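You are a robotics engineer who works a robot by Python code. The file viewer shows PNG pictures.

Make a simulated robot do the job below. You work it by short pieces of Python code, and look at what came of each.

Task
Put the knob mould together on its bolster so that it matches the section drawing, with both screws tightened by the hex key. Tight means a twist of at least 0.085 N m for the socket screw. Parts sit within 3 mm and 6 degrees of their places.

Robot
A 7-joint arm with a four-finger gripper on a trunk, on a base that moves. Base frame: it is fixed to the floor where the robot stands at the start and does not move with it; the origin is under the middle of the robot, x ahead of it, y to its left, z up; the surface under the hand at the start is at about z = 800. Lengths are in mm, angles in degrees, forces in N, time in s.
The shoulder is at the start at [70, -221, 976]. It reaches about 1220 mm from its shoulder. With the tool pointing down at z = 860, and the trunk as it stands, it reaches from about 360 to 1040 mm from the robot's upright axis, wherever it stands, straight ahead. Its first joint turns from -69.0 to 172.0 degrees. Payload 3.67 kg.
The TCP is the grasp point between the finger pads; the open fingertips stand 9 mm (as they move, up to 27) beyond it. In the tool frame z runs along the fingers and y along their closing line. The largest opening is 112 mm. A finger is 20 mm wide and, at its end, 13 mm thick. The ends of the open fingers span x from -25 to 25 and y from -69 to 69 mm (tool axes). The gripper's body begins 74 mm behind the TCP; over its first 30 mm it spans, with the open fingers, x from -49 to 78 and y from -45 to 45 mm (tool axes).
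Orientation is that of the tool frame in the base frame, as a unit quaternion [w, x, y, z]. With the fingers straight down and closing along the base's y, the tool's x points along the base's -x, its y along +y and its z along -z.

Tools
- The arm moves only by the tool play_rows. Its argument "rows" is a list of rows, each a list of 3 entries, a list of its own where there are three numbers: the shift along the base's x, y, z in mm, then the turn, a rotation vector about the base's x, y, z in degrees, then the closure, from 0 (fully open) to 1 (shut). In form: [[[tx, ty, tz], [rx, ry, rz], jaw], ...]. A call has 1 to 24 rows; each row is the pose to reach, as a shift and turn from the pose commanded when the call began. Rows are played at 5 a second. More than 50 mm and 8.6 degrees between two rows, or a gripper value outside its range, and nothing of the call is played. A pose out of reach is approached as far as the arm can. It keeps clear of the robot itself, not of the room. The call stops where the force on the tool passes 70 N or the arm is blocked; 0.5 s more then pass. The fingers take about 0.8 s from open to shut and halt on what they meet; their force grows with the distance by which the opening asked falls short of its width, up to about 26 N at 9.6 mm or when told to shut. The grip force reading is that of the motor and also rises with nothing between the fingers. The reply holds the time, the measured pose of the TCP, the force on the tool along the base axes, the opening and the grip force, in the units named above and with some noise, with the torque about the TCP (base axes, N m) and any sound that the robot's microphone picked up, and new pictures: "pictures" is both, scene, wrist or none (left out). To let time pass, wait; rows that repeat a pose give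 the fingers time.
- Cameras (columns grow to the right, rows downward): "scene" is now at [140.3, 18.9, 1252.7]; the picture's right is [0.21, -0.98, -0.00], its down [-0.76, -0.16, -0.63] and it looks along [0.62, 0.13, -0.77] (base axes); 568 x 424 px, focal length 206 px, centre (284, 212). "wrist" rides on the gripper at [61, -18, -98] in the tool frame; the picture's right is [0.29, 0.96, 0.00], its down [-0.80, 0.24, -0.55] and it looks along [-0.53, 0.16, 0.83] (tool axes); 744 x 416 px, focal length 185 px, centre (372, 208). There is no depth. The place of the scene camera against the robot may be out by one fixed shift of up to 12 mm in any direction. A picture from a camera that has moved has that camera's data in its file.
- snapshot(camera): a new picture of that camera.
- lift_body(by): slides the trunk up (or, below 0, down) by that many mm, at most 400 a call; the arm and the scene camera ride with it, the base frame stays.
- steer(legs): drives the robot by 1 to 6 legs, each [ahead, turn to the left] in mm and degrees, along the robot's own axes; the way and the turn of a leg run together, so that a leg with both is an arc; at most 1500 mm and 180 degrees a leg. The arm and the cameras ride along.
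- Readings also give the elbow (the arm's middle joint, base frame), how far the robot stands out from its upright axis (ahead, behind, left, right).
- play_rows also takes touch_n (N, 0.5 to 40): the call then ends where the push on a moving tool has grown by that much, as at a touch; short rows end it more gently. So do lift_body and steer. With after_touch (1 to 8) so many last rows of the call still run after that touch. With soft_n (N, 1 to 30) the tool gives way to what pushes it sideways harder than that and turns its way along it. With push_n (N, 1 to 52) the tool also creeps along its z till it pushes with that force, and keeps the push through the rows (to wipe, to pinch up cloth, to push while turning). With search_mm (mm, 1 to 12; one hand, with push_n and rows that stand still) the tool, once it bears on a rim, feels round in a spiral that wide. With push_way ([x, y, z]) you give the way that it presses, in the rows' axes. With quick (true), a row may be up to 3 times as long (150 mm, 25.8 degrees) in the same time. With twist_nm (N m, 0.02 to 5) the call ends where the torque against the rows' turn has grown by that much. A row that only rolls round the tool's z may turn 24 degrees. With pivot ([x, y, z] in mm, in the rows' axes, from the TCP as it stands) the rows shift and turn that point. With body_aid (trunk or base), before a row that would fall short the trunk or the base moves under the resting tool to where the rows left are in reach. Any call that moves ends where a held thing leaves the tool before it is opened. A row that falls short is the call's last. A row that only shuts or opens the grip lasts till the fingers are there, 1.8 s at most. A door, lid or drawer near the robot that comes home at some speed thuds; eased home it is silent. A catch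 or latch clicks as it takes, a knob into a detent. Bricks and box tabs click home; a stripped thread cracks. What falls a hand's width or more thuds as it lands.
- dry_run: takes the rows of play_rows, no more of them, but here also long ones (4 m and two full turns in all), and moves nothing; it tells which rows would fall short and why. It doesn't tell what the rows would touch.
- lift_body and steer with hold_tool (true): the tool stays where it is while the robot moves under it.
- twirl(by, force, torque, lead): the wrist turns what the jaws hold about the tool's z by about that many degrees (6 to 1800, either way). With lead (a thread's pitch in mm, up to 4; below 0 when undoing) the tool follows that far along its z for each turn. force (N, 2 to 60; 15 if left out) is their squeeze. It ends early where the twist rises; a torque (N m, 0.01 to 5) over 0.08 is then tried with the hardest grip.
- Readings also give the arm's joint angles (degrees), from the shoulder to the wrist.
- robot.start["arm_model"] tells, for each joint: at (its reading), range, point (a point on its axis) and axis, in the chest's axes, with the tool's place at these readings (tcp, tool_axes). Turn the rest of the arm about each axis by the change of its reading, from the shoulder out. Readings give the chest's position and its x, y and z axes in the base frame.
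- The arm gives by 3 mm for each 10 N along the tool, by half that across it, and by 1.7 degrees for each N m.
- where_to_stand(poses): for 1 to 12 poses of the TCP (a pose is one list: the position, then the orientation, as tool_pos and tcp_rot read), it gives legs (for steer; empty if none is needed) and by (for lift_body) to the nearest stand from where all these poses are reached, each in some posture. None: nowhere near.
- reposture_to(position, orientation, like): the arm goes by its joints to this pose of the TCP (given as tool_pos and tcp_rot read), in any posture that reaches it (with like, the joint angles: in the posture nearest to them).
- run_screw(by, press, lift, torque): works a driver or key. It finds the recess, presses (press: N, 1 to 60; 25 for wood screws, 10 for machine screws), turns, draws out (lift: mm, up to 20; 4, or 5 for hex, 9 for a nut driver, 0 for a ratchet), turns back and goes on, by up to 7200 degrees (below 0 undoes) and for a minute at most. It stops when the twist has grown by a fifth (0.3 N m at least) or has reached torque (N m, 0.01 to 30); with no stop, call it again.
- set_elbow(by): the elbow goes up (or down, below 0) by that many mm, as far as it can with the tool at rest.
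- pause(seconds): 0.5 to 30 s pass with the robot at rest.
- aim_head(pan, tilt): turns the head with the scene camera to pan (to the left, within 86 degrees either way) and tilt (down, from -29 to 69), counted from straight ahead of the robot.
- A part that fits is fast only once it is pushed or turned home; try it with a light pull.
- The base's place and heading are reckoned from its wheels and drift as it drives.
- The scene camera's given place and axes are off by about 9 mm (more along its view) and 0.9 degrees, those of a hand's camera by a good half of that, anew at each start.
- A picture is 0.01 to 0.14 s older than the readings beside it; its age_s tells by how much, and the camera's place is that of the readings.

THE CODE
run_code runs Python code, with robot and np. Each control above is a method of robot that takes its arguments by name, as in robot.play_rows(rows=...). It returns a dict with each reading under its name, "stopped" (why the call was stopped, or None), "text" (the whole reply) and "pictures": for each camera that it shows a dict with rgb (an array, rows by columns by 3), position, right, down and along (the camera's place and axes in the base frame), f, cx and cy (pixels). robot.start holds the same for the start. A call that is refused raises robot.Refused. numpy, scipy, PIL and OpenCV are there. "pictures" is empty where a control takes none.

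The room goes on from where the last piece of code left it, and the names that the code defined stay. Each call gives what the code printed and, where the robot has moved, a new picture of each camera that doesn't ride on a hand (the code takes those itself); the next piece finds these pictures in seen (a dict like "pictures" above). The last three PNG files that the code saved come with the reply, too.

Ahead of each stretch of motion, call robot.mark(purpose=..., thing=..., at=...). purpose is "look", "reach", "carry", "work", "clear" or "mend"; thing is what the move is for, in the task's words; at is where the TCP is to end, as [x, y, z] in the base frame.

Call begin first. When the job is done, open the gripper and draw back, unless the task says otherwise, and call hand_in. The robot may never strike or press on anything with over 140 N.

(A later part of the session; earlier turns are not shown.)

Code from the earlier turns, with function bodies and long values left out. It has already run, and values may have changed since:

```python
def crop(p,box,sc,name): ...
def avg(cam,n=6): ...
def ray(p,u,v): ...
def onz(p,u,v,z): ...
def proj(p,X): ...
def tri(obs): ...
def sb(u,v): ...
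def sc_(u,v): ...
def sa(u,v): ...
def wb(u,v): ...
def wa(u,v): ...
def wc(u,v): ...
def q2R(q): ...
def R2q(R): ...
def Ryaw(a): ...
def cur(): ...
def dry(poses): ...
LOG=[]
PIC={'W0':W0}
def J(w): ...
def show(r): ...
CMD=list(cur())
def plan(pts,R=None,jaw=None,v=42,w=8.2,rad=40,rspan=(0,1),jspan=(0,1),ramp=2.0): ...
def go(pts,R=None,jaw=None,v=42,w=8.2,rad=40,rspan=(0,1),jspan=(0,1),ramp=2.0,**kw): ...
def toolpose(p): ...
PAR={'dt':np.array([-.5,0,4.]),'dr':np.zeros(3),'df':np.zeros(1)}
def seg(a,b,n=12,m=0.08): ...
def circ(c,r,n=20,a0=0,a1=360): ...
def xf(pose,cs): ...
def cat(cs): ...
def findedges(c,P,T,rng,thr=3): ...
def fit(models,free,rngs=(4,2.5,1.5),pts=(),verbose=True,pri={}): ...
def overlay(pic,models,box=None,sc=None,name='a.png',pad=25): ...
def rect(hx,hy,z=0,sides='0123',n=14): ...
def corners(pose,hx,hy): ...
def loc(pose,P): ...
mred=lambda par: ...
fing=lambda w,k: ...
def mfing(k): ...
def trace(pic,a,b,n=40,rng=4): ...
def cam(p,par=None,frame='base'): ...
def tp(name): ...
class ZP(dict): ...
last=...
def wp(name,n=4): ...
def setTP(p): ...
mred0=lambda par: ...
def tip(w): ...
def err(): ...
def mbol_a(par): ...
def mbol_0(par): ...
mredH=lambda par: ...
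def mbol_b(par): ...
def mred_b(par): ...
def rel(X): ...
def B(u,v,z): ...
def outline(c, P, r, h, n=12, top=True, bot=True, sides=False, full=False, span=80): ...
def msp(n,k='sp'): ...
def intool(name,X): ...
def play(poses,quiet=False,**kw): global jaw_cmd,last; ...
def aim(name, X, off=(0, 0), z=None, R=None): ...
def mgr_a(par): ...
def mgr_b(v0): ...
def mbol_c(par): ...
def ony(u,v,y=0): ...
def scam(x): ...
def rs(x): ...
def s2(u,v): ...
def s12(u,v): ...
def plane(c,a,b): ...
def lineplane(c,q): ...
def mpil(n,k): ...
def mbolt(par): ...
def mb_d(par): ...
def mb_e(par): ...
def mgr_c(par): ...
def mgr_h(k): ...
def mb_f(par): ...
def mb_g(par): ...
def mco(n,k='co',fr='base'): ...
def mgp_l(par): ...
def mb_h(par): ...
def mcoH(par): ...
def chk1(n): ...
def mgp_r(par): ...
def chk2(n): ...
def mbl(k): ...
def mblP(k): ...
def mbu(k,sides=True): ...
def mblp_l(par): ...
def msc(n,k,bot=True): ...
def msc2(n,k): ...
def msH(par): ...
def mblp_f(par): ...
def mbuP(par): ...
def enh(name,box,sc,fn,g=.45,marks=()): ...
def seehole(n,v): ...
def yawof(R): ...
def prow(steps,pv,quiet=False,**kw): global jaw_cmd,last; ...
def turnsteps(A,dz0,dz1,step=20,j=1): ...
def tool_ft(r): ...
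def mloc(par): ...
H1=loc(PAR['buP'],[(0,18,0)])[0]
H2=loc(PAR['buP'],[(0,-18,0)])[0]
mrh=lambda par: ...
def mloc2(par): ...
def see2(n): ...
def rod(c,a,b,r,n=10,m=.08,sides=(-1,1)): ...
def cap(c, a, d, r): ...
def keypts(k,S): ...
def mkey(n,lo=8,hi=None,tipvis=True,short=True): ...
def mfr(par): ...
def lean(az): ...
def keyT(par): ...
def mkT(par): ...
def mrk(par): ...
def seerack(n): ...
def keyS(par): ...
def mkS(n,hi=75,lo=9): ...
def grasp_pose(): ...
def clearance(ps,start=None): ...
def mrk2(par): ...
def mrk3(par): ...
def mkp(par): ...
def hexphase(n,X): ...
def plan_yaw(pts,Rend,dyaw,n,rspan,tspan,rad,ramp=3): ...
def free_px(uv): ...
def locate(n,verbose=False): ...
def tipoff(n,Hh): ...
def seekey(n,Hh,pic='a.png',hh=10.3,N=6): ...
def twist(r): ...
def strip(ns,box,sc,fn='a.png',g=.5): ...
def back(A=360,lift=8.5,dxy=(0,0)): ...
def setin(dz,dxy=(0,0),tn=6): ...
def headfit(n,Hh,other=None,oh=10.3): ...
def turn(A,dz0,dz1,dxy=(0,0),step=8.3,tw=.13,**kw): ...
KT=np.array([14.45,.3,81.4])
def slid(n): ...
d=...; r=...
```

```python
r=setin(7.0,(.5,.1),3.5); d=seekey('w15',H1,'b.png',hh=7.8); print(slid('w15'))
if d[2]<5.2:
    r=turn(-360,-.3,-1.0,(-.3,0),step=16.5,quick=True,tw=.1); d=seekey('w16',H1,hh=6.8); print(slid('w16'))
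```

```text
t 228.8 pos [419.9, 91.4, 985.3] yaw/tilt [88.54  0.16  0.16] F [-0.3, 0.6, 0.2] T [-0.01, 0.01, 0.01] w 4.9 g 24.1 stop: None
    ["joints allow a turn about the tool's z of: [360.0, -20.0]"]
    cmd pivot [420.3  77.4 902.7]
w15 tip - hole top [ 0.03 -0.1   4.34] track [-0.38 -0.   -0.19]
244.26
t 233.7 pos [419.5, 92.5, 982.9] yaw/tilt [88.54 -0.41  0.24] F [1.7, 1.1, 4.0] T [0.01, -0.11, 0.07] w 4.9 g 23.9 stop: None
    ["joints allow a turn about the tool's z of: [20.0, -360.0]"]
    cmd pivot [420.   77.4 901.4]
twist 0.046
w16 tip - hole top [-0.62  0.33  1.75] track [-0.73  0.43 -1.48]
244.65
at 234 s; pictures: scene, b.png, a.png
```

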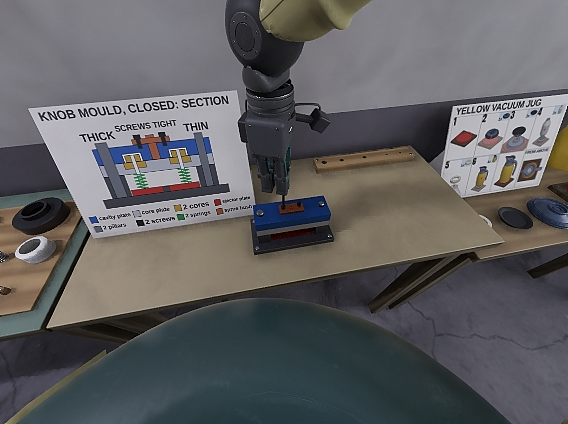

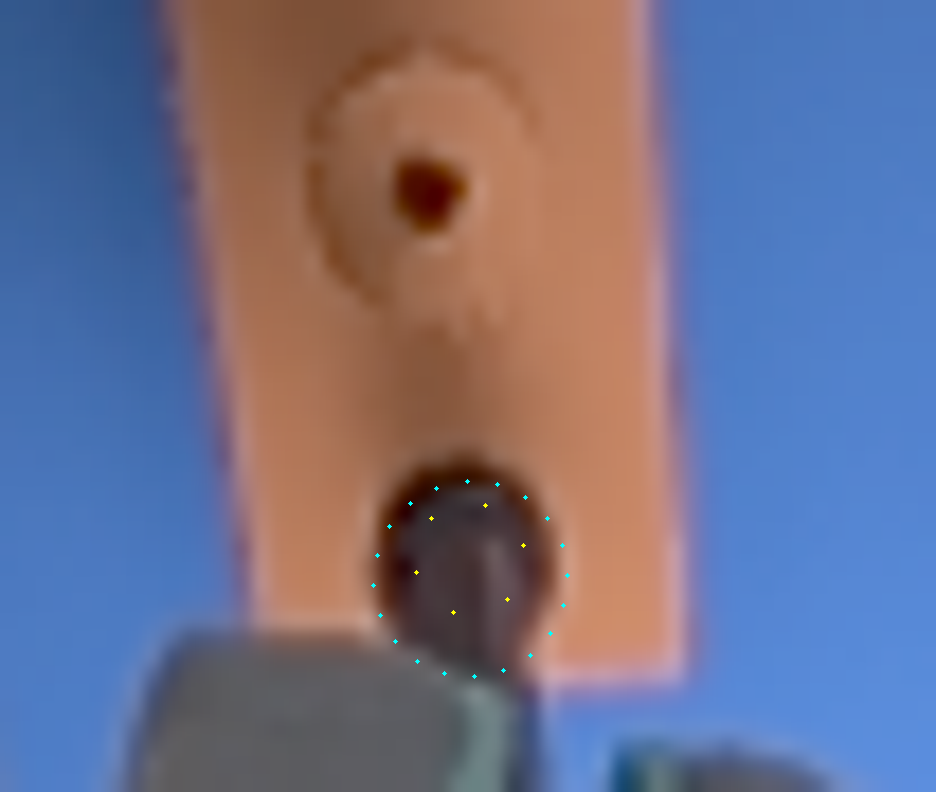

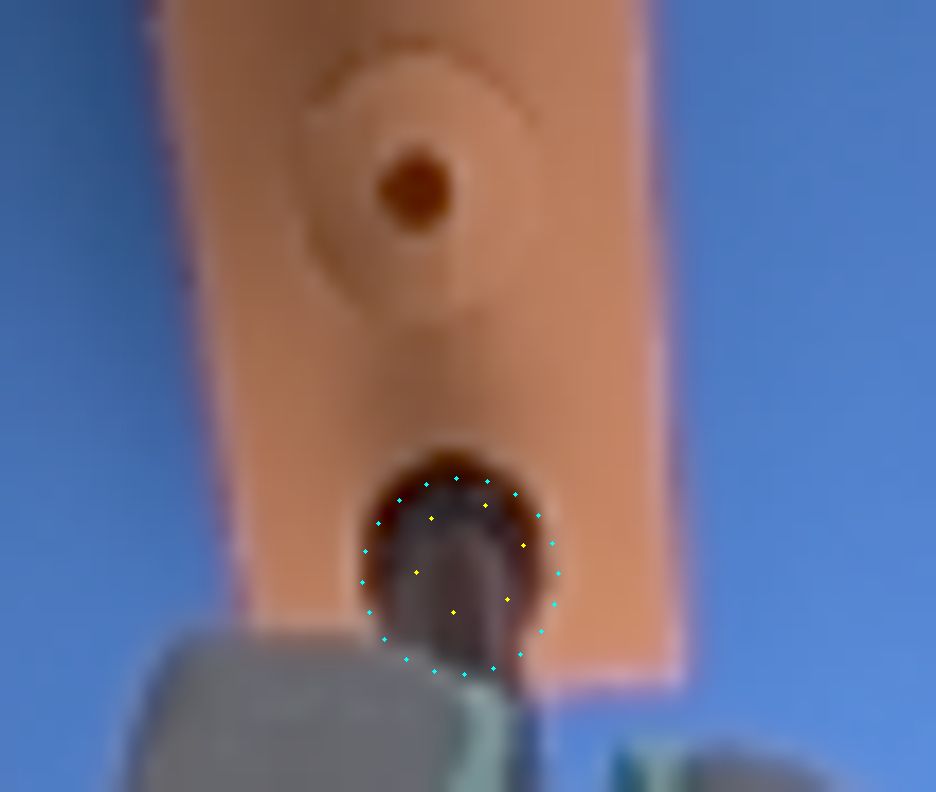

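```python
KT=np.array([14.45,0,80.6]); dref=tipoff('w16',H1)
r=back(360,8,(.3,0)); d=seekey('w17',H1,'b.png',hh=6.6,N=10); print(d-dref,headfit('w17',H1))
c_=np.clip(.6*(np.array([0,.2])-d[:2]),-.8,.8)
r=setin(7.6,c_,3.5); d=seekey('w18',H1,hh=6.6); print(slid('w18'))
```

```text
t 238.3 pos [421.6, 91.4, 990.2] yaw/tilt [88.38 -0.    0.16] F [-0.9, -0.1, 0.3] T [0.0, -0.01, 0.0] w 4.9 g 24.1 stop: None
    ["joints allow a turn about the tool's z of: [360.0, -20.0]"]
    cmd pivot [420.6  77.4 910.2]
w17 tip - hole top [ 0.76  0.04 11.31] track [ 0.05  0.15 -0.72]
[ 1.08426622 -0.28050347  8.76420334] {'side': np.float64(0.37), 'under_head': np.float64(1.35), 'corr': np.float64(2.24)}
t 239.5 pos [419.7, 92.5, 983.1] yaw/tilt [88.38  0.16  0.33] F [-0.5, -0.5, 0.4] T [-0.01, 0.01, -0.01] w 4.9 g 24.0 stop: None
    ["joints allow a turn about the tool's z of: [360.0, -20.0]"]
    cmd pivot [420.2  77.5 902.6]
w18 tip - hole top [-0.    0.21  3.59] track [-0.26  0.22 -0.84]
244.45
at 239 s; pictures: scene, b.png, a.png
```

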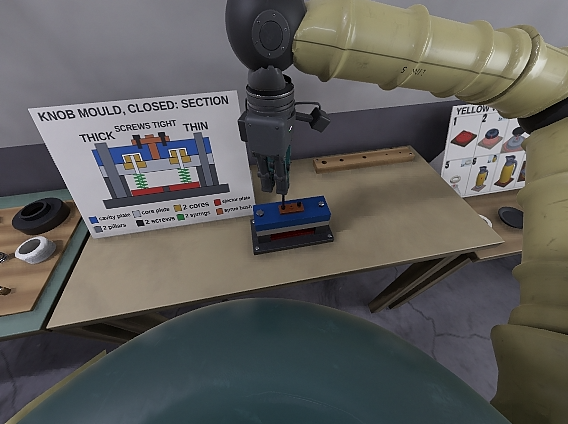

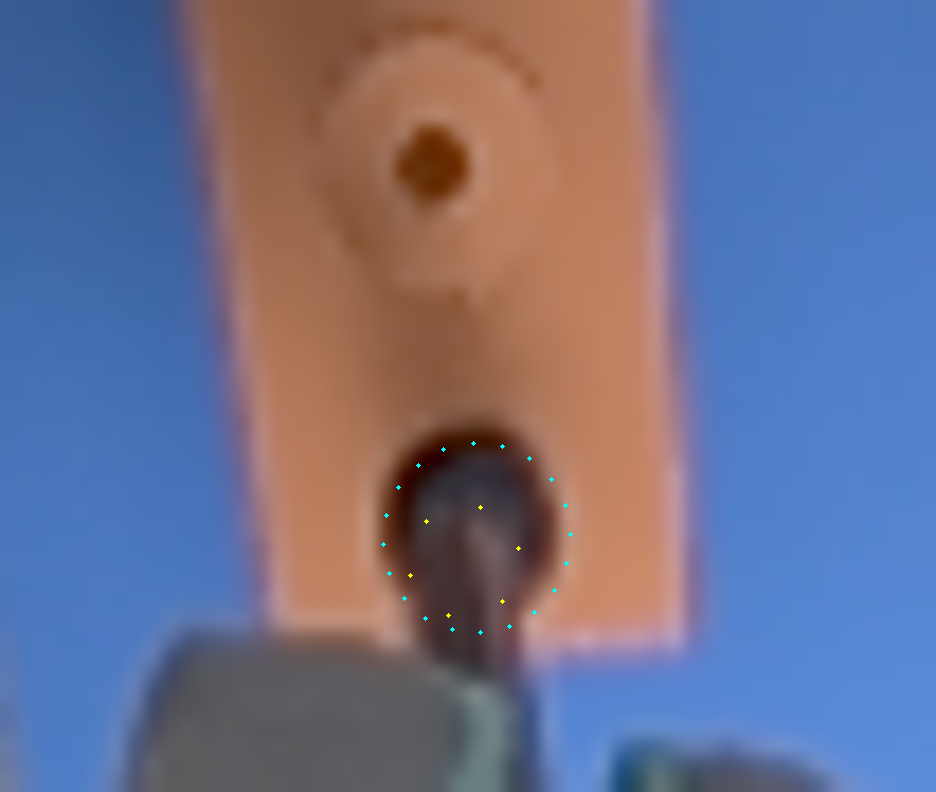

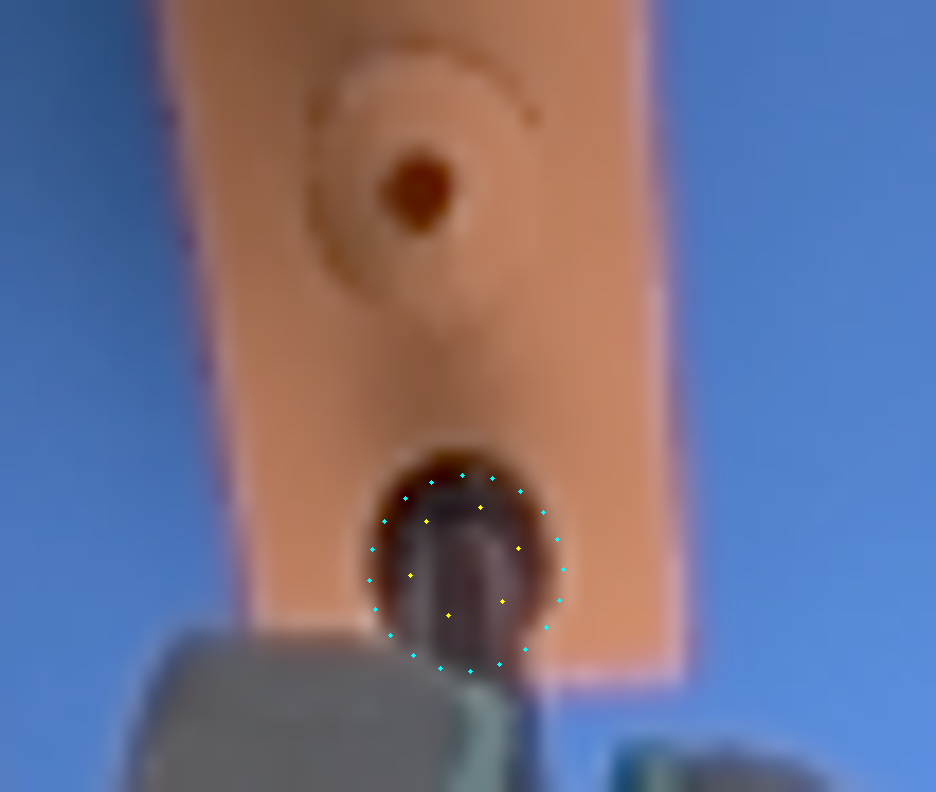

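```python
r=turn(-180,-.3,-.4,tw=.1)
if not r['stopped'] and twist(r)<.09: r=turn(-180,0,-.4,tw=.1)
print(r['text']); d=seekey('w19',H1,hh=6); print(slid('w19'))
```

```text
t 244.4 pos [419.6, 63.9, 981.8] yaw/tilt [-91.46   0.17  -0.48] F [1.0, -0.8, -1.1] T [-0.03, 0.01, 0.03] w 4.9 g 23.7 stop: None
    ["joints allow a turn about the tool's z of: [200.0, -200.0]"]
    cmd pivot [420.2  77.5 901.9]
twist 0.044
t 249.4 pos [420.0, 91.7, 981.3] yaw/tilt [88.46 -0.33  0.16] F [0.4, -0.6, 0.6] T [0.01, -0.06, -0.01] w 4.9 g 23.9 stop: None
    ["joints allow a turn about the tool's z of: [20.0, -360.0]"]
    cmd pivot [420.2  77.5 901.5]
twist -0.016
time: 249.4
tool_pos: [420.0, 91.7, 981.3]
tcp_rot: [0.003, -0.698, 0.717, -0.001]
wrist_force: [0.4, -0.6, 0.6]
torque: [0.01, -0.06, -0.01]
grip_width: 4.9
grasp_force: 23.9
joint angles: [159.2, 11.5, 56.8, 125.9, 150.7, 55.1, 163.3]
elbow: [271.8, -294.3, 1449.7]
joints allow a turn about the tool's z of: [20.0, -360.0]
trunk travel left (down, up): [-423.0, 417.0]
robot x, y, heading: [-1.9, 0.1, 0.0]
stands out: [476.0, 280.0, 300.0, 389.0]
chest position: [0.2, -0.3, 973.7]
chest axes: [[1.0, 0.0, 0.0003], [0.0, 1.0, 0.0001], [-0.0003, -0.0001, 1.0]]
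head pan, tilt: [12.0, 50.7]
w19 tip - hole top [0.34 0.46 1.58] track [ 0.09  0.47 -1.75]
244.7
at 249 s; pictures: scene, a.png
```

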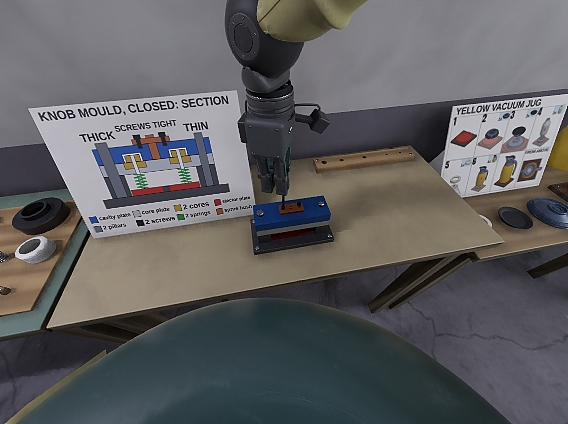

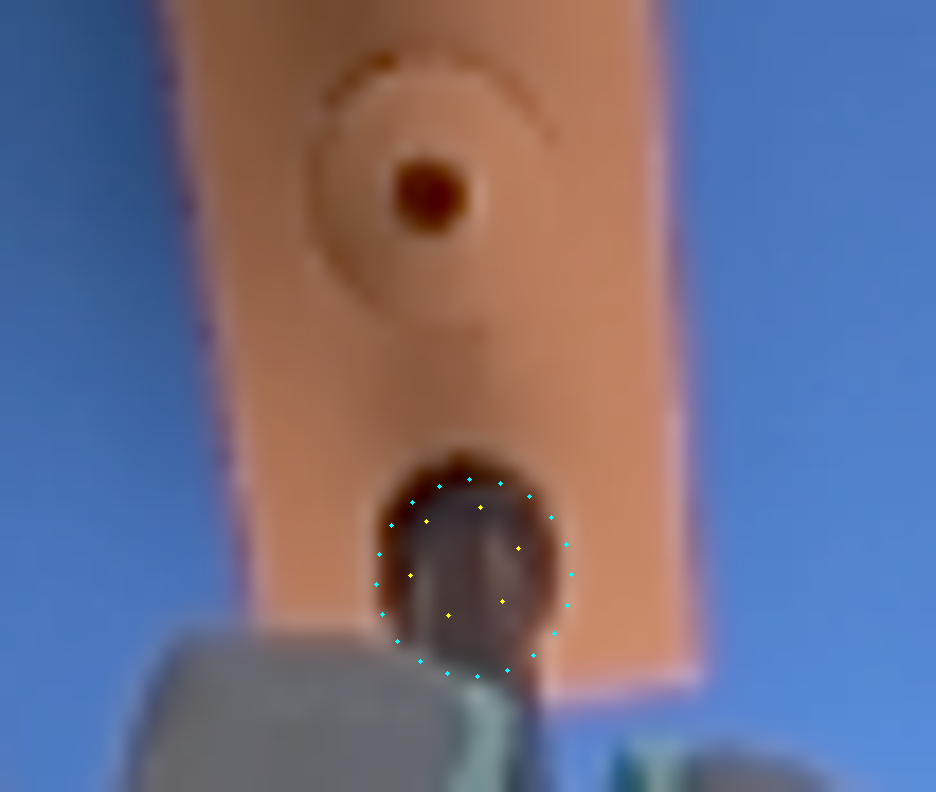

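```python
r=back(360,8); d=seekey('w20',H1,'b.png',hh=6,N=10); print(headfit('w20',H1))
c_=np.clip(.6*(np.array([0,.3])-d[:2]),-.8,.8)
r=setin(7.9,c_,3.5); d=seekey('w21',H1,hh=6); print(slid('w21'))
if d[2]<4:
    r=turn(-180,-.2,-.4,tw=.1); print(r['text']); d=seekey('w22',H1,hh=6)
```

```text
t 254.2 pos [420.1, 91.8, 989.2] yaw/tilt [88.54 -0.    0.16] F [-0.4, 0.1, -0.2] T [0.03, 0.01, 0.0] w 4.9 g 24.6 stop: None
    ["joints allow a turn about the tool's z of: [360.0, -20.0]"]
    cmd pivot [420.2  77.5 909.5]
w20 tip - hole top [ 0.67 -0.41 10.54] track [ 0.41 -0.4  -0.8 ]
{'side': np.float64(0.33), 'under_head': np.float64(-0.74), 'corr': np.float64(0.14)}
t 255.5 pos [419.7, 92.2, 982.3] yaw/tilt [88.38 -0.16  0.16] F [-0.9, 0.4, 1.3] T [0.05, 0.03, 0.03] w 4.9 g 24.1 stop: None
    ["joints allow a turn about the tool's z of: [360.0, -20.0]"]
    cmd pivot [419.8  78.  901.6]
w21 tip - hole top [-0.11  0.44  3.08] track [ 0.04  0.02 -0.35]
244.72
t 258.6 pos [433.6, 76.7, 980.8] yaw/tilt [-4.36  0.11  0.  ] F [0.8, -0.6, -0.7] T [0.04, -0.05, 0.03] w 4.9 g 23.9 stop: stopped in row 14: the torque grew by the amount asked; the commanded pose is now the measured one
    ["joints allow a turn about the tool's z of: [290.0, -110.0]", 'stopped in row 14: the torque grew by the amount asked; the commanded pose is now the measured one']
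    cmd pivot [419.8  78.  901.2]
twist 0.022
time: 258.6
tool_pos: [433.6, 76.7, 980.8]
tcp_rot: [-0.001, 0.038, 0.999, 0.0]
wrist_force: [0.8, -0.6, -0.7]
torque: [0.04, -0.05, 0.03]
grip_width: 4.9
grasp_force: 23.9
joint angles: [117.9, 23.9, 94.1, 125.6, 119.7, 87.6, -73.8]
elbow: [500.7, -401.4, 1206.1]
joints allow a turn about the tool's z of: [290.0, -110.0]
trunk travel left (down, up): [-423.0, 417.0]
robot x, y, heading: [-1.9, 0.1, 0.0]
stands out: [591.0, 280.0, 300.0, 472.0]
chest position: [1.3, 0.0, 975.0]
chest axes: [[1.0, 0.0001, -0.0005], [-0.0001, 1.0, 0.0002], [0.0005, -0.0002, 1.0]]
head pan, tilt: [12.0, 50.7]
stopped in row 14: the torque grew by the amount asked; the commanded pose is now the measured one
w22 tip - hole top [ 0.91 -0.03  2.07] track [ 1.05 -0.45 -0.96]
at 259 s; pictures: scene, b.png, a.png
```

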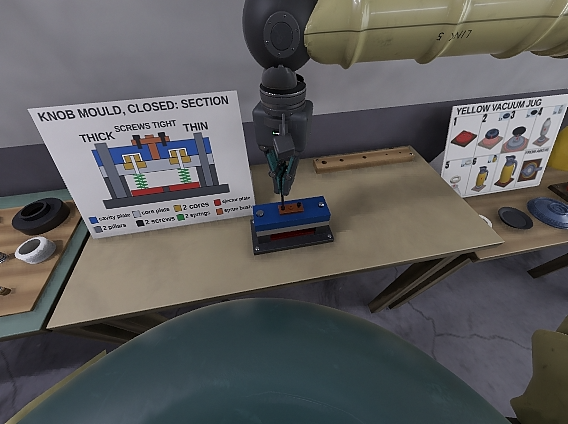

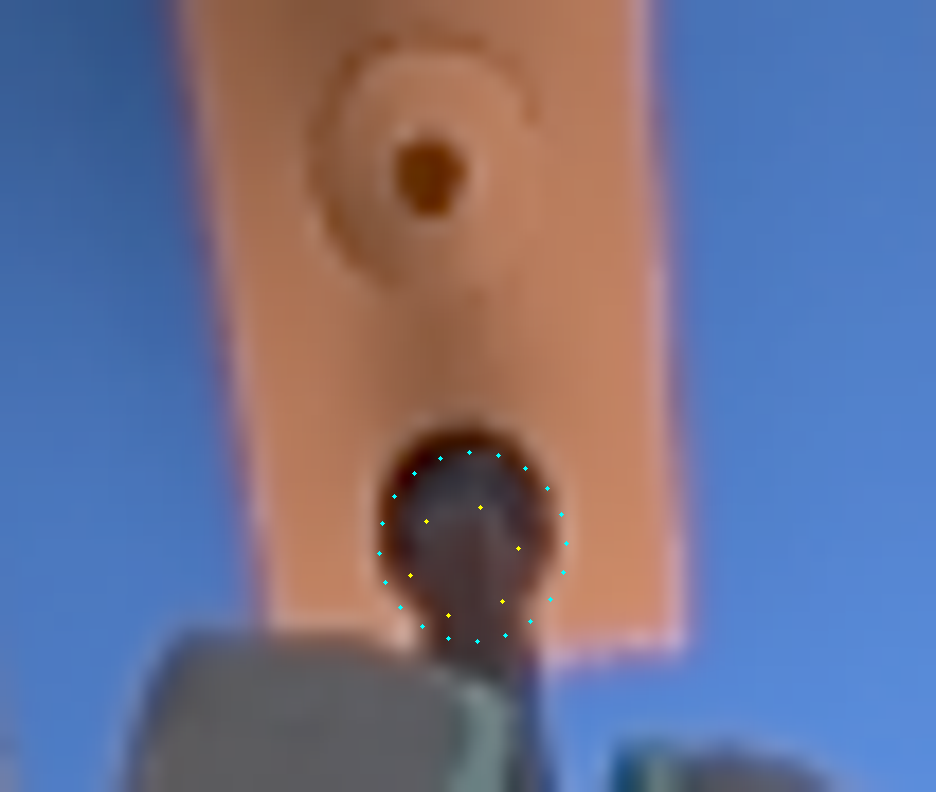

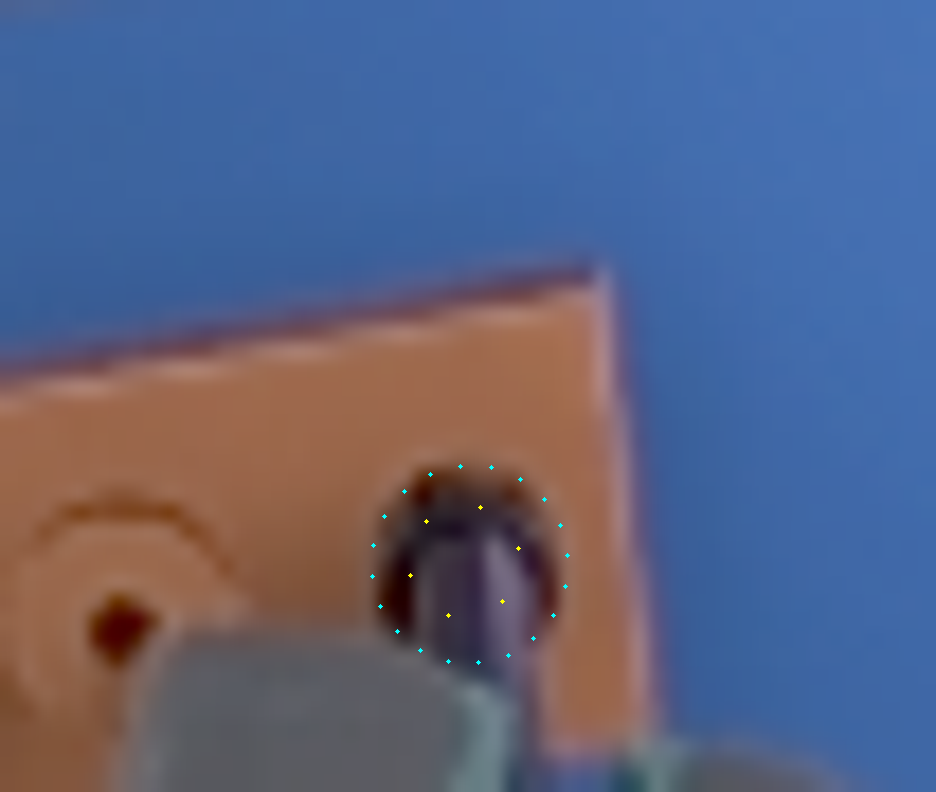

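```python
import inspect
print(last['text'])
print(CMD[0], CMD[1].as_rotvec(degrees=True))
```

```text
time: 258.6
tool_pos: [433.6, 76.7, 980.8]
tcp_rot: [-0.001, 0.038, 0.999, 0.0]
wrist_force: [0.8, -0.6, -0.7]
torque: [0.04, -0.05, 0.03]
grip_width: 4.9
grasp_force: 23.9
joint angles: [117.9, 23.9, 94.1, 125.6, 119.7, 87.6, -73.8]
elbow: [500.7, -401.4, 1206.1]
joints allow a turn about the tool's z of: [290.0, -110.0]
trunk travel left (down, up): [-423.0, 417.0]
robot x, y, heading: [-1.9, 0.1, 0.0]
stands out: [591.0, 280.0, 300.0, 472.0]
chest position: [1.3, 0.0, 975.0]
chest axes: [[1.0, 0.0001, -0.0005], [-0.0001, 1.0, 0.0002], [0.0005, -0.0002, 1.0]]
head pan, tilt: [12.0, 50.7]
stopped in row 14: the torque grew by the amount asked; the commanded pose is now the measured one
[434.18693717  76.86004241 981.80422426] [  6.84190573 179.86992057  -0.        ]
at 259 s; pictures: none, as the robot has not moved
```

```python
robot.mark(purpose="work",thing="left socket screw",at=[float(x) for x in CMD[0]])
c_,C_=cur(); print(c_,yawof(C_),yawof(CMD[1]))
def tighten(goal=.16,step=2.,nmax=12):
    for i in range(nmax):
        r=prow([((0,0,0),-step/2,1),((0,0,0),-step,1)],KT,quiet=True)
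        tw=twist(r); print(i,'yaw',round(yawof(q2R(r['tcp_rot'])),2),'cmd',round(yawof(CMD[1]),2),'F',r['wrist_force'],'T',r['torque'],'twist',tw,r['grip_width'],r['stopped'],[l for l in r['text'].split('\n') if 'sound' in l or 'hear' in l])
        if tw>=goal or r['stopped']: break
    return r
r=tighten(.15,2.,8)
```

```text
[433.6  76.7 980.8] -4.356742002722604 -4.356742002722582
0 yaw -5.96 cmd -6.36 F [-0.1, -0.8, 0.0] T [0.04, -0.03, 0.04] twist 0.028 4.9 None []
1 yaw -8.15 cmd -8.36 F [0.1, 1.9, 0.0] T [0.17, 0.03, -0.01] twist 0.017 4.9 None []
2 yaw -9.87 cmd -10.36 F [-1.0, 1.4, -3.6] T [0.02, -0.04, 0.03] twist 0.047 4.9 None []
3 yaw -12.06 cmd -12.36 F [0.5, 1.7, -0.3] T [0.03, 0.09, 0.13] twist 0.156 4.9 None []
at 262 s; pictures: scene
```

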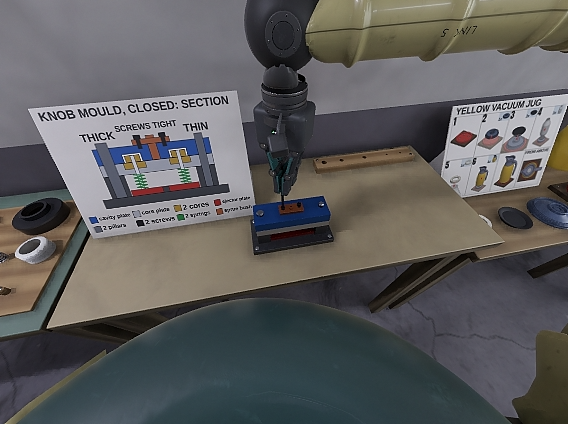

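```python
def rest(n=8):
    Fs=[];Ts=[];tw=[]
    for i in range(n):
        r=robot.snapshot(camera='wrist') if False else robot.pause(seconds=.5)
        Fs.append(r['wrist_force']);Ts.append(r['torque']);tw.append(twist(r))
    return np.mean(Fs,0).round(2),np.mean(Ts,0).round(3),np.round(tw,3),round(np.mean(tw),3)
s=robot.snapshot(camera='wrist'); print(list(s.keys()))
print(rest(4))
d=seekey('t1',H1,hh=6); print(slid('t1'),headfit('t1',H1))
```

```text
['stopped', 'text', 'taken', 'pictures']
(array([-0.32, -0.18,  0.15]), array([0.038, 0.062, 0.112]), array([0.106, 0.113, 0.11 , 0.107]), np.float64(0.109))
t1 tip - hole top [-0.28 -0.32  2.61] track [-0.14 -0.74 -0.41]
244.49 {'side': np.float64(-0.17), 'under_head': np.float64(2.13), 'corr': np.float64(2.05)}
at 264 s; pictures: scene, a.png
```

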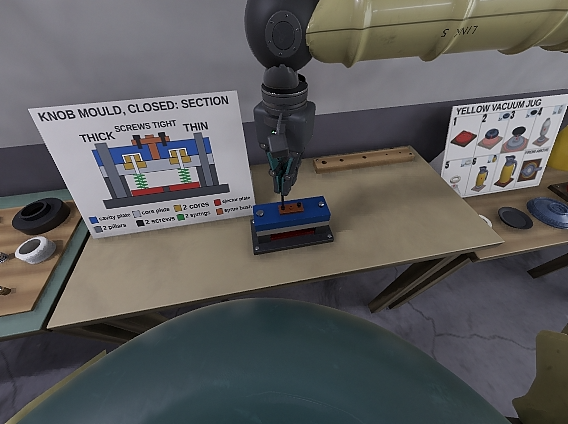

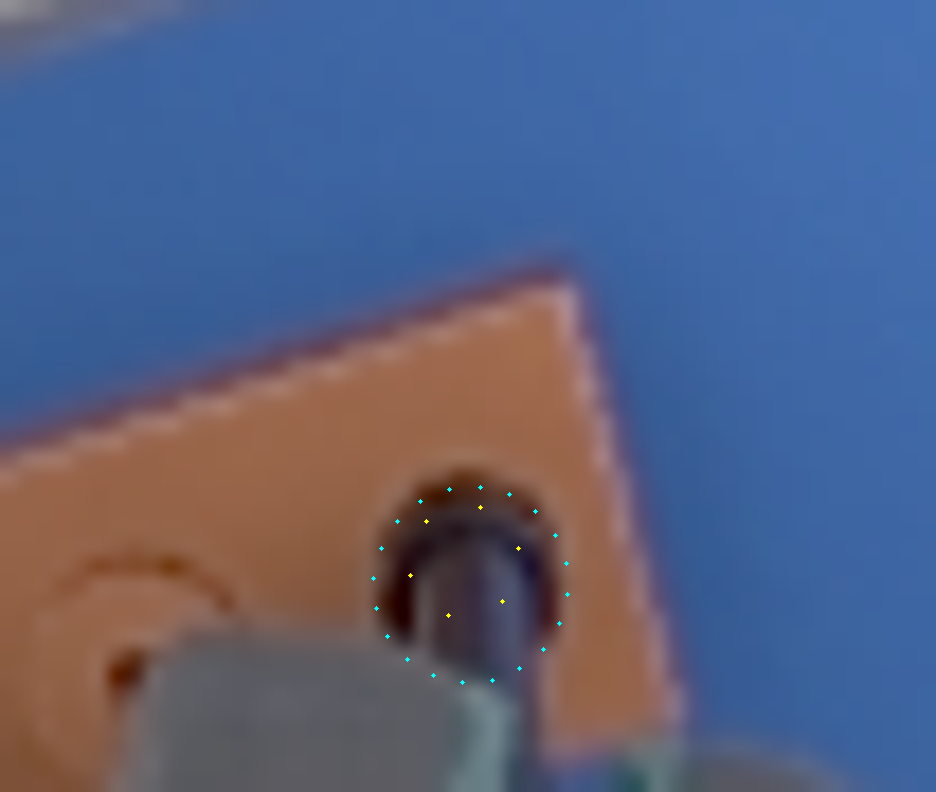

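```python
r=prow([((0,0,0),-1,1),((0,0,0),-2,1)],KT); print(r['text'].split('\n')[-3:])
print(rest(2))
```

```text
t 265.3 pos [433.8, 73.7, 981.5] yaw/tilt [-13.89   0.35  -0.07] F [-1.5, 0.4, 0.0] T [0.09, 0.23, 0.15] w 4.9 g 24.3 stop: None
    ["joints allow a turn about the tool's z of: [280.0, -120.0]"]
    cmd pivot [419.8  78.  901.2]
['chest position: [0.9, 0.0, 974.9]', 'chest axes: [[1.0, 0.0001, 0.0], [-0.0001, 1.0, 0.0003], [0.0, -0.0003, 1.0]]', 'head pan, tilt: [12.0, 50.7]']
(array([-1.75,  0.05, -0.2 ]), array([0.105, 0.155, 0.15 ]), array([0.154, 0.135]), np.float64(0.145))
at 266 s; pictures: scene
```

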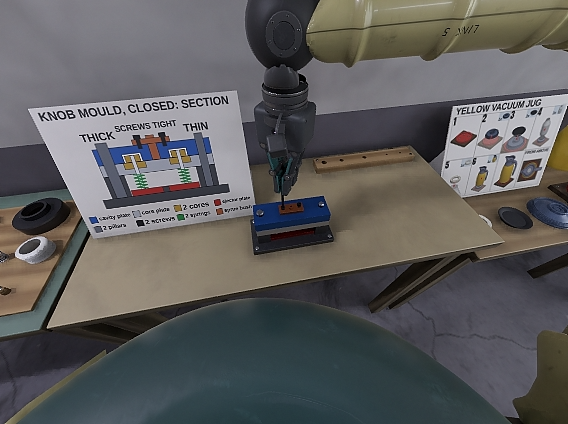

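```python
for r_ in LOG[-32:]:
    print(r_['time'],r_['tool_pos'],round(yawof(q2R(r_['tcp_rot'])),1),r_['wrist_force'],r_['torque'],twist(r_),(r_['stopped'] or '')[:40])
print(H1,H2,KT)
```

```text
172.3 [752.9, -216.9, 877.8] -153.5 [-0.7, -0.3, -0.3] [-0.01, 0.01, -0.01] -0.01 
175.7 [767.7, -173.6, 940.5] 112.7 [-0.3, -0.2, -0.2] [-0.07, 0.02, 0.0] 0.009 
177.1 [771.4, -179.4, 892.0] 112.2 [0.9, 0.4, 0.5] [-0.02, 0.01, -0.02] -0.046 
177.9 [770.3, -179.4, 892.3] 112.2 [0.2, -1.9, 0.2] [-0.07, 0.04, -0.01] 0.006 
183.2 [430.4, 88.4, 999.5] 45.2 [0.0, -0.6, -0.1] [-0.01, 0.01, 0.0] -0.006 
185.0 [430.9, 88.1, 992.1] 45.0 [-0.1, -0.9, 0.3] [0.0, 0.0, -0.01] -0.018 stopped in row 7: the force on the tool 
187.2 [435.3, 74.1, 992.6] -10.9 [-0.1, -0.3, 6.9] [0.02, 0.17, 0.03] 0.026 
189.6 [419.7, 59.4, 990.9] -87.1 [0.7, 0.5, 2.9] [0.11, -0.04, -0.04] -0.029 
194.8 [422.5, 92.1, 989.5] 82.9 [0.1, 1.2, 8.4] [-0.1, 0.04, -0.01] -0.009 
199.3 [421.0, 92.6, 996.6] 82.5 [0.0, 0.1, 0.4] [0.01, 0.01, 0.0] 0.0 
200.9 [421.6, 93.2, 989.7] 82.3 [0.4, 0.2, 1.4] [-0.02, -0.02, -0.02] -0.025 stopped in row 4: the force on the tool 
205.8 [416.0, 62.1, 987.6] -97.4 [0.7, -1.3, -2.2] [-0.07, 0.0, -0.03] -0.018 
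210.6 [419.3, 93.2, 985.9] 88.5 [-1.0, -0.6, 0.1] [-0.06, 0.14, -0.01] 0.004 
215.2 [420.4, 93.4, 994.3] 88.5 [0.2, 0.3, -0.5] [0.02, 0.02, 0.01] 0.007 
216.4 [419.9, 93.9, 989.3] 88.4 [-1.4, -0.3, 1.6] [-0.01, -0.02, 0.01] 0.029 stopped in row 4: the force on the tool 
217.8 [420.3, 92.8, 985.2] 88.4 [0.2, 1.1, 2.0] [0.05, 0.01, 0.0] -0.002 
223.0 [420.8, 91.8, 982.9] 88.5 [-1.6, -0.6, 0.4] [-0.09, 0.13, -0.02] 0.003 
227.7 [420.4, 91.6, 990.9] 88.5 [-0.2, 0.5, -0.5] [-0.02, 0.02, 0.01] 0.013 
228.8 [419.9, 91.4, 985.3] 88.5 [-0.3, 0.6, 0.2] [-0.01, 0.01, 0.01] 0.015 
233.7 [419.5, 92.5, 982.9] 88.5 [1.7, 1.1, 4.0] [0.01, -0.11, 0.07] 0.046 
238.3 [421.6, 91.4, 990.2] 88.4 [-0.9, -0.1, 0.3] [0.0, -0.01, 0.0] 0.013 
239.5 [419.7, 92.5, 983.1] 88.4 [-0.5, -0.5, 0.4] [-0.01, 0.01, -0.01] -0.003 
244.4 [419.6, 63.9, 981.8] -91.5 [1.0, -0.8, -1.1] [-0.03, 0.01, 0.03] 0.044 
249.4 [420.0, 91.7, 981.3] 88.5 [0.4, -0.6, 0.6] [0.01, -0.06, -0.01] -0.016 
254.2 [420.1, 91.8, 989.2] 88.5 [-0.4, 0.1, -0.2] [0.03, 0.01, 0.0] 0.006 
255.5 [419.7, 92.2, 982.3] 88.4 [-0.9, 0.4, 1.3] [0.05, 0.03, 0.03] 0.043 
258.6 [433.6, 76.7, 980.8] -4.4 [0.8, -0.6, -0.7] [0.04, -0.05, 0.03] 0.022 stopped in row 14: the torque grew by th
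259.3 [434.4, 76.9, 981.7] -6.0 [-0.1, -0.8, 0.0] [0.04, -0.03, 0.04] 0.028 
260.8 [432.4, 76.4, 981.4] -8.1 [0.1, 1.9, 0.0] [0.17, 0.03, -0.01] 0.017 
261.6 [433.3, 74.2, 981.5] -9.9 [-1.0, 1.4, -3.6] [0.02, -0.04, 0.03] 0.047 
262.4 [433.6, 74.3, 981.5] -12.1 [0.5, 1.7, -0.3] [0.03, 0.09, 0.13] 0.156 
265.3 [433.8, 73.7, 981.5] -13.9 [-1.5, 0.4, 0.0] [0.09, 0.23, 0.15] 0.151 
[419.92425938  77.54264654 898.17940843] [433.60797276  44.2446588  898.17940843] [14.45  0.   80.6 ]
at 266 s; pictures: none, as the robot has not moved
```

```python
pv=CMD[0]+CMD[1].apply(KT); y0=yawof(CMD[1]); A=87-y0
tgt=np.r_[H2[:2]+[.15,.2],912.0]; dd=tgt-pv
robot.mark(purpose="carry",thing="hex key to the right socket screw",at=[float(x) for x in tgt-Ryaw(87).apply(KT)])
r=prow([((0,0,0),3,1),((0,0,1),5.5,1),((0,0,3.5),6,1),((0,0,6.5),6,1)]+
 [((dd[0]*f,dd[1]*f,z),6+(A-6)*g,1) for f,g,z in [(0.03,.06,9.5),(.13,.2,11.5),(.33,.4,12.5),(.56,.6,12.5),(.78,.8,12.2),(.94,.95,11.5),(1,1,dd[2])]],KT,quick=True)
d=seekey('t2',H2); print(slid('t2'),headfit('t2',H1),headfit('t2',H2))
enh('t2',(320,100,430,175),9,'b.png',.7)
```

```text
t 268.9 pos [433.8, 58.5, 992.1] yaw/tilt [87.08 -0.    0.16] F [-0.3, 0.9, 0.5] T [-0.03, -0.01, -0.03] w 4.9 g 24.2 stop: None
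    ["joints allow a turn about the tool's z of: [360.0, -10.0]"]
    cmd pivot [433.8  44.4 912. ]
t2 tip - hole top [ 0.84 -0.83 12.39] track [ 0.69 -1.03 -1.43]
244.45 {'side': np.float64(1.12), 'under_head': np.float64(3.24), 'corr': np.float64(2.97)} {'side': np.float64(1.18), 'under_head': np.float64(4.1), 'corr': np.float64(3.73)}
at 269 s; pictures: scene, a.png, b.png
```

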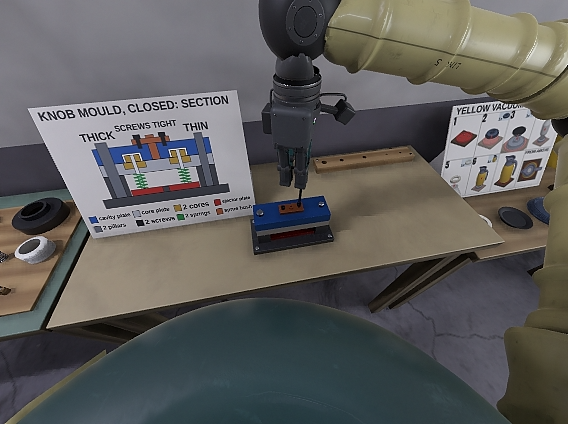

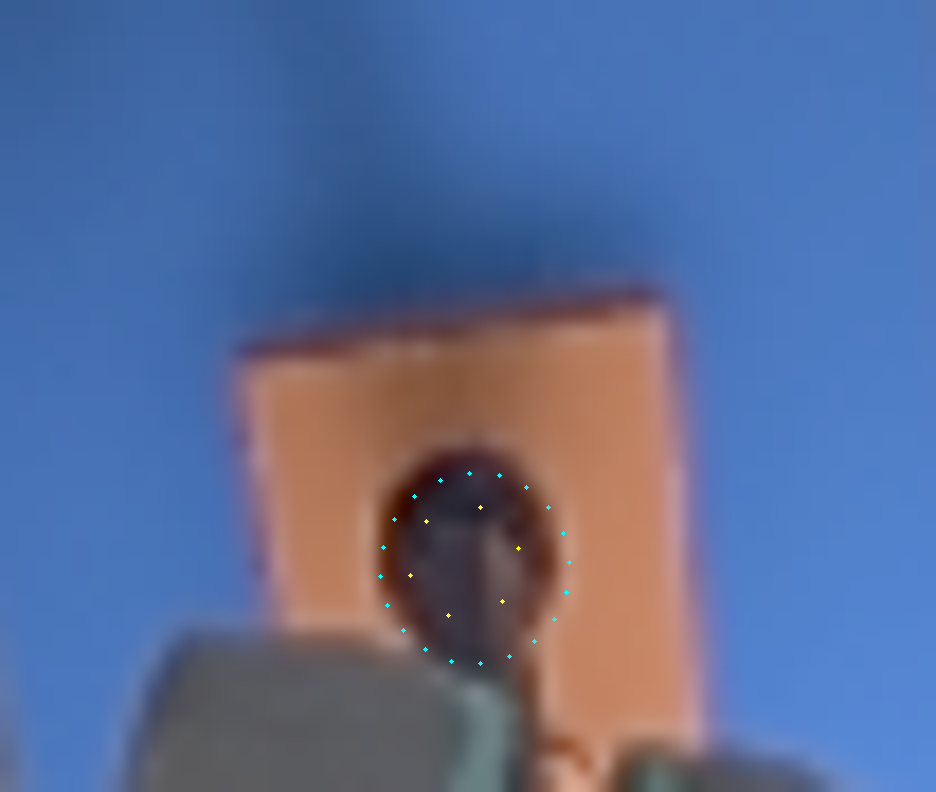

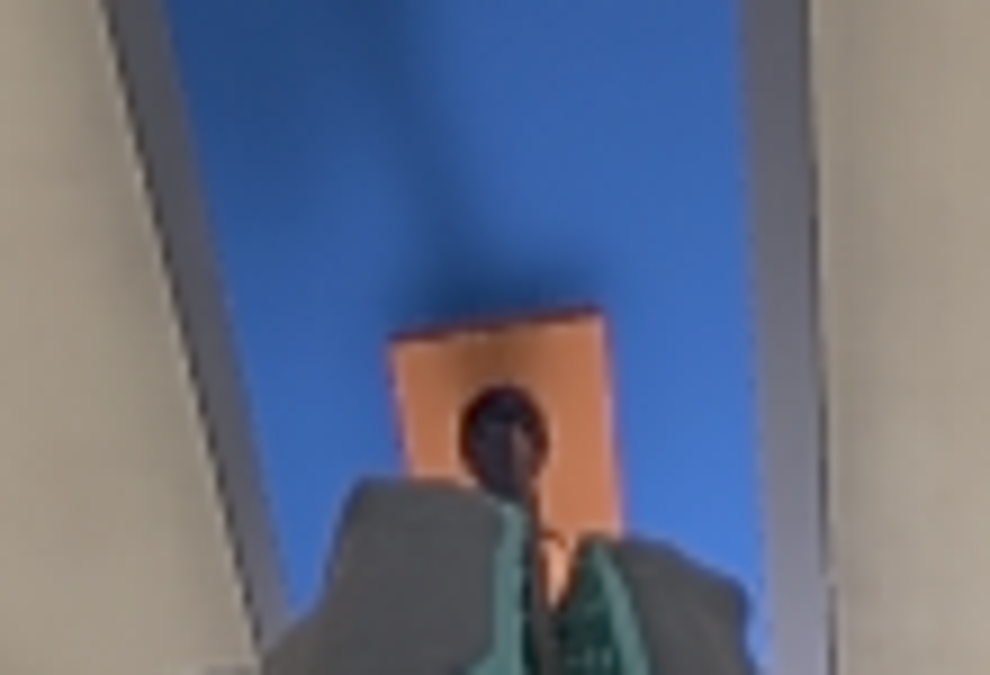

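```python
M=locate('t2',True); overlay('t2',M,box=(320,60,430,175),sc=8,name='a.png')
def headxy(n,Hh,hh,r=4.7):
    """fit the near lower rim and the two sides of the head: returns its xy offset from the hole"""
    c=cam(n); d_=c['position'][:2]-Hh[:2]; a=np.degrees(np.arctan2(d_[1],d_[0]))
    PAR['hy']=np.array([0,0,r])
    M=[(n,'base',lambda par:[circ(Hh+np.r_[par['hy'][:2],hh-6],par['hy'][2],20,a-85,a+85)])]
    fit(M,{'hy':[1,1,.1]},rngs=(1.5,1.0),verbose=False); return PAR['hy'].round(2)
print(headxy('t2',H2,10.3))
for n,hh in [('w12',10.3),('w13',10.3),('w14',10.3),('w15',10),('w16',9.5),('w17',9),('w18',8.5),('w19',8),('w20',7.5),('w21',7),('w22',6.4),('t1',6)]:
    print(n,round(yawof(PIC[n]['TP'][1]),1),headxy(n,H1,hh),tipoff(n,H1).round(2))
```

```text
e_t2 [ 0.46 -1.   -1.03 -0.02  0.01  0.63] +- [0.24 0.23 0.35 0.12 0.12 0.09]
rms [('t2', 39, 0.14)]
[ 0.4  -0.06  4.7 ]
w12 88.4 [ 0.32 -0.07  4.64] [0.13 0.46 5.6 ]
w13 88.6 [ 0.53 -0.27  4.67] [ 0.6  -0.03  3.83]
w14 88.6 [ 0.59 -0.6   4.71] [-0.03 -0.71 11.18]
w15 88.6 [ 0.46 -0.35  4.69] [ 0.33 -0.11  5.14]
w16 88.6 [ 0.51 -0.45  4.69] [-0.32  0.32  2.55]
w17 88.4 [ 0.51 -0.23  4.7 ] [ 0.76  0.04 11.31]
w18 88.4 [ 0.4  -0.35  4.65] [-0.    0.21  3.59]
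w19 88.5 [ 0.46 -0.32  4.69] [0.34 0.46 1.58]
w20 88.6 [ 0.52 -0.38  4.73] [ 0.67 -0.41 10.54]
w21 88.4 [0.39 0.03 4.69] [-0.11  0.44  3.08]
w22 -4.3 [1.07 0.05 4.65] [ 0.91 -0.03  2.07]
t1 -12.0 [0.5  0.05 4.69] [-0.28 -0.32  2.61]
at 269 s; pictures: a.png
```

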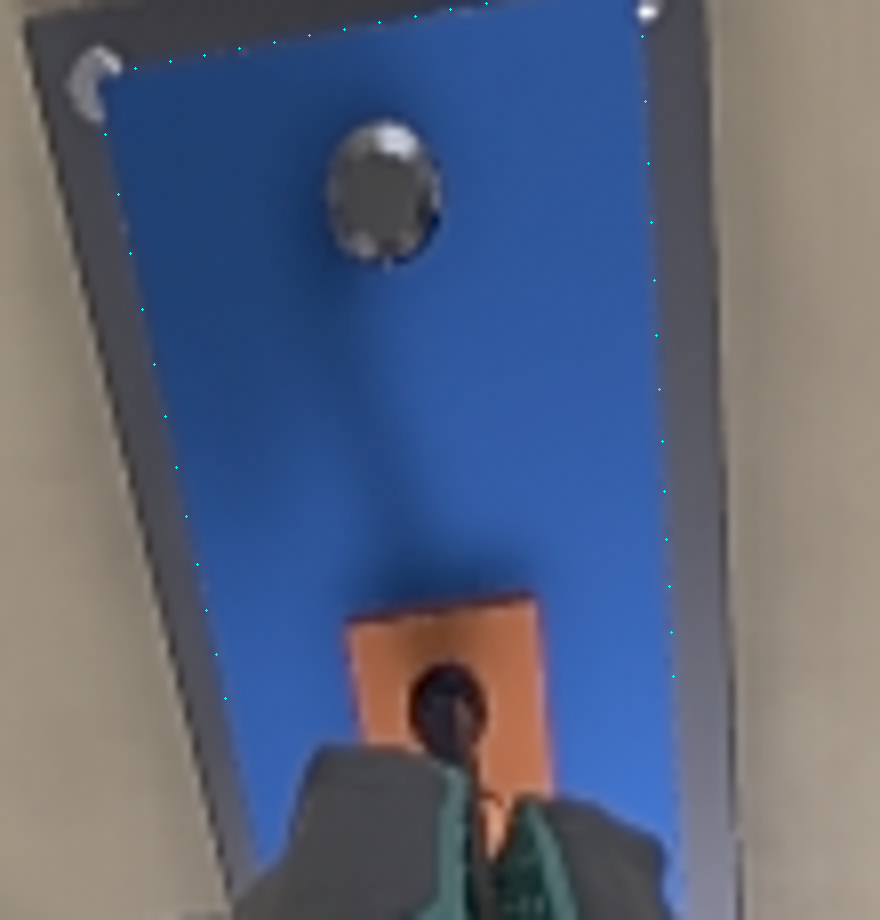

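```python
robot.mark(purpose="work",thing="right socket screw",at=[float(x) for x in CMD[0]+[-.5,.7,-6.2]])
r=setin(6.2,(-.5,.7),3.5)
d=seekey('t3',H2); print(slid('t3'),headxy('t3',H2,10.3),tool_ft(r))
```

```text
t 270.1 pos [434.4, 57.4, 989.0] yaw/tilt [87.08 -0.08  0.08] F [-0.1, 0.6, 0.3] T [0.0, -0.01, 0.01] w 4.9 g 23.6 stop: stopped in row 3: the force on the tool changed by as much as was asked; the commanded pose now lies on the row's line, as far along as the tool got
    ["joints allow a turn about the tool's z of: [360.0, -10.0]", "stopped in row 3: the force on the tool changed by as much as was asked; the commanded pose now lies on the row's line, as far along as the tool got"]
    cmd pivot [433.3  45.1 908.4]
t3 tip - hole top [ 0.31 -0.79  9.  ] track [ 0.66 -1.69 -1.2 ]
244.45 [ 0.36 -0.11  4.64] (array([-0.59,  0.13, -0.3 ]), array([ 0.01 , -0.001, -0.01 ]))
at 270 s; pictures: scene, a.png
```

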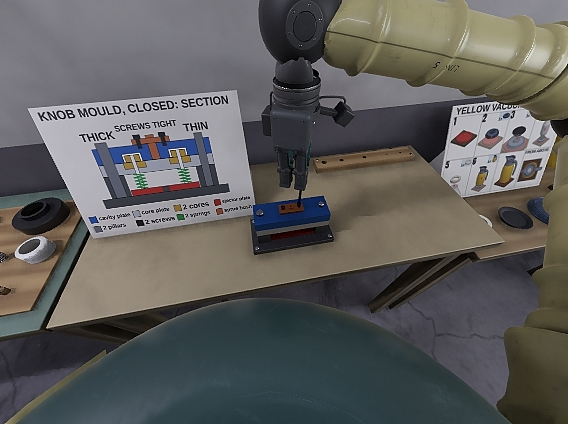

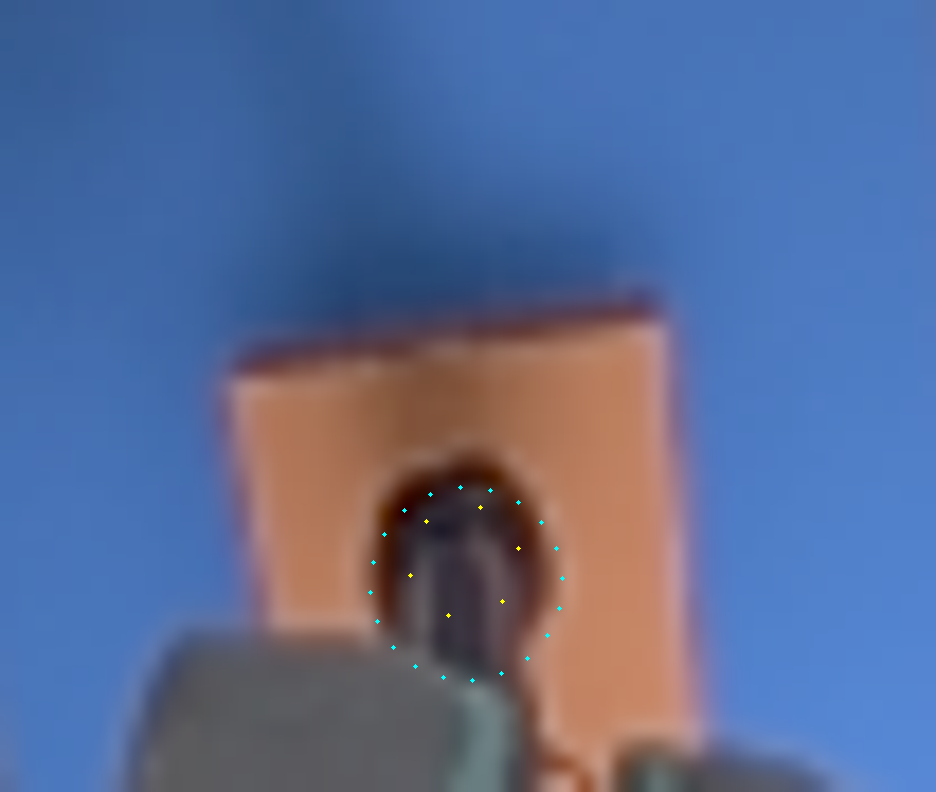

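```python
r=prow([((-.1,.5,0),0,1),((-.1,.5,-1),0,1),((-.1,.5,-2),0,1),((-.1,.5,-3),0,1)],KT,touch_n=3.5)
d=seekey('t4',H2); print(slid('t4'),headxy('t4',H2,10.3),tool_ft(r))
```

```text
t 271.3 pos [434.4, 57.9, 989.0] yaw/tilt [87.08 -0.08  0.08] F [-0.2, 0.8, 0.3] T [0.04, 0.0, 0.01] w 4.9 g 24.2 stop: stopped in row 3: the force on the tool changed by as much as was asked; the commanded pose now lies on the row's line, as far along as the tool got
    ["joints allow a turn about the tool's z of: [360.0, -10.0]", "stopped in row 3: the force on the tool changed by as much as was asked; the commanded pose now lies on the row's line, as far along as the tool got"]
    cmd pivot [433.2  45.6 908.4]
t4 tip - hole top [ 0.3  -0.37  8.98] track [ 0.75 -1.77 -1.22]
244.44 [ 0.35 -0.1   4.64] (array([-0.79,  0.24, -0.3 ]), array([-0.002, -0.04 , -0.01 ]))
at 271 s; pictures: scene, a.png
```

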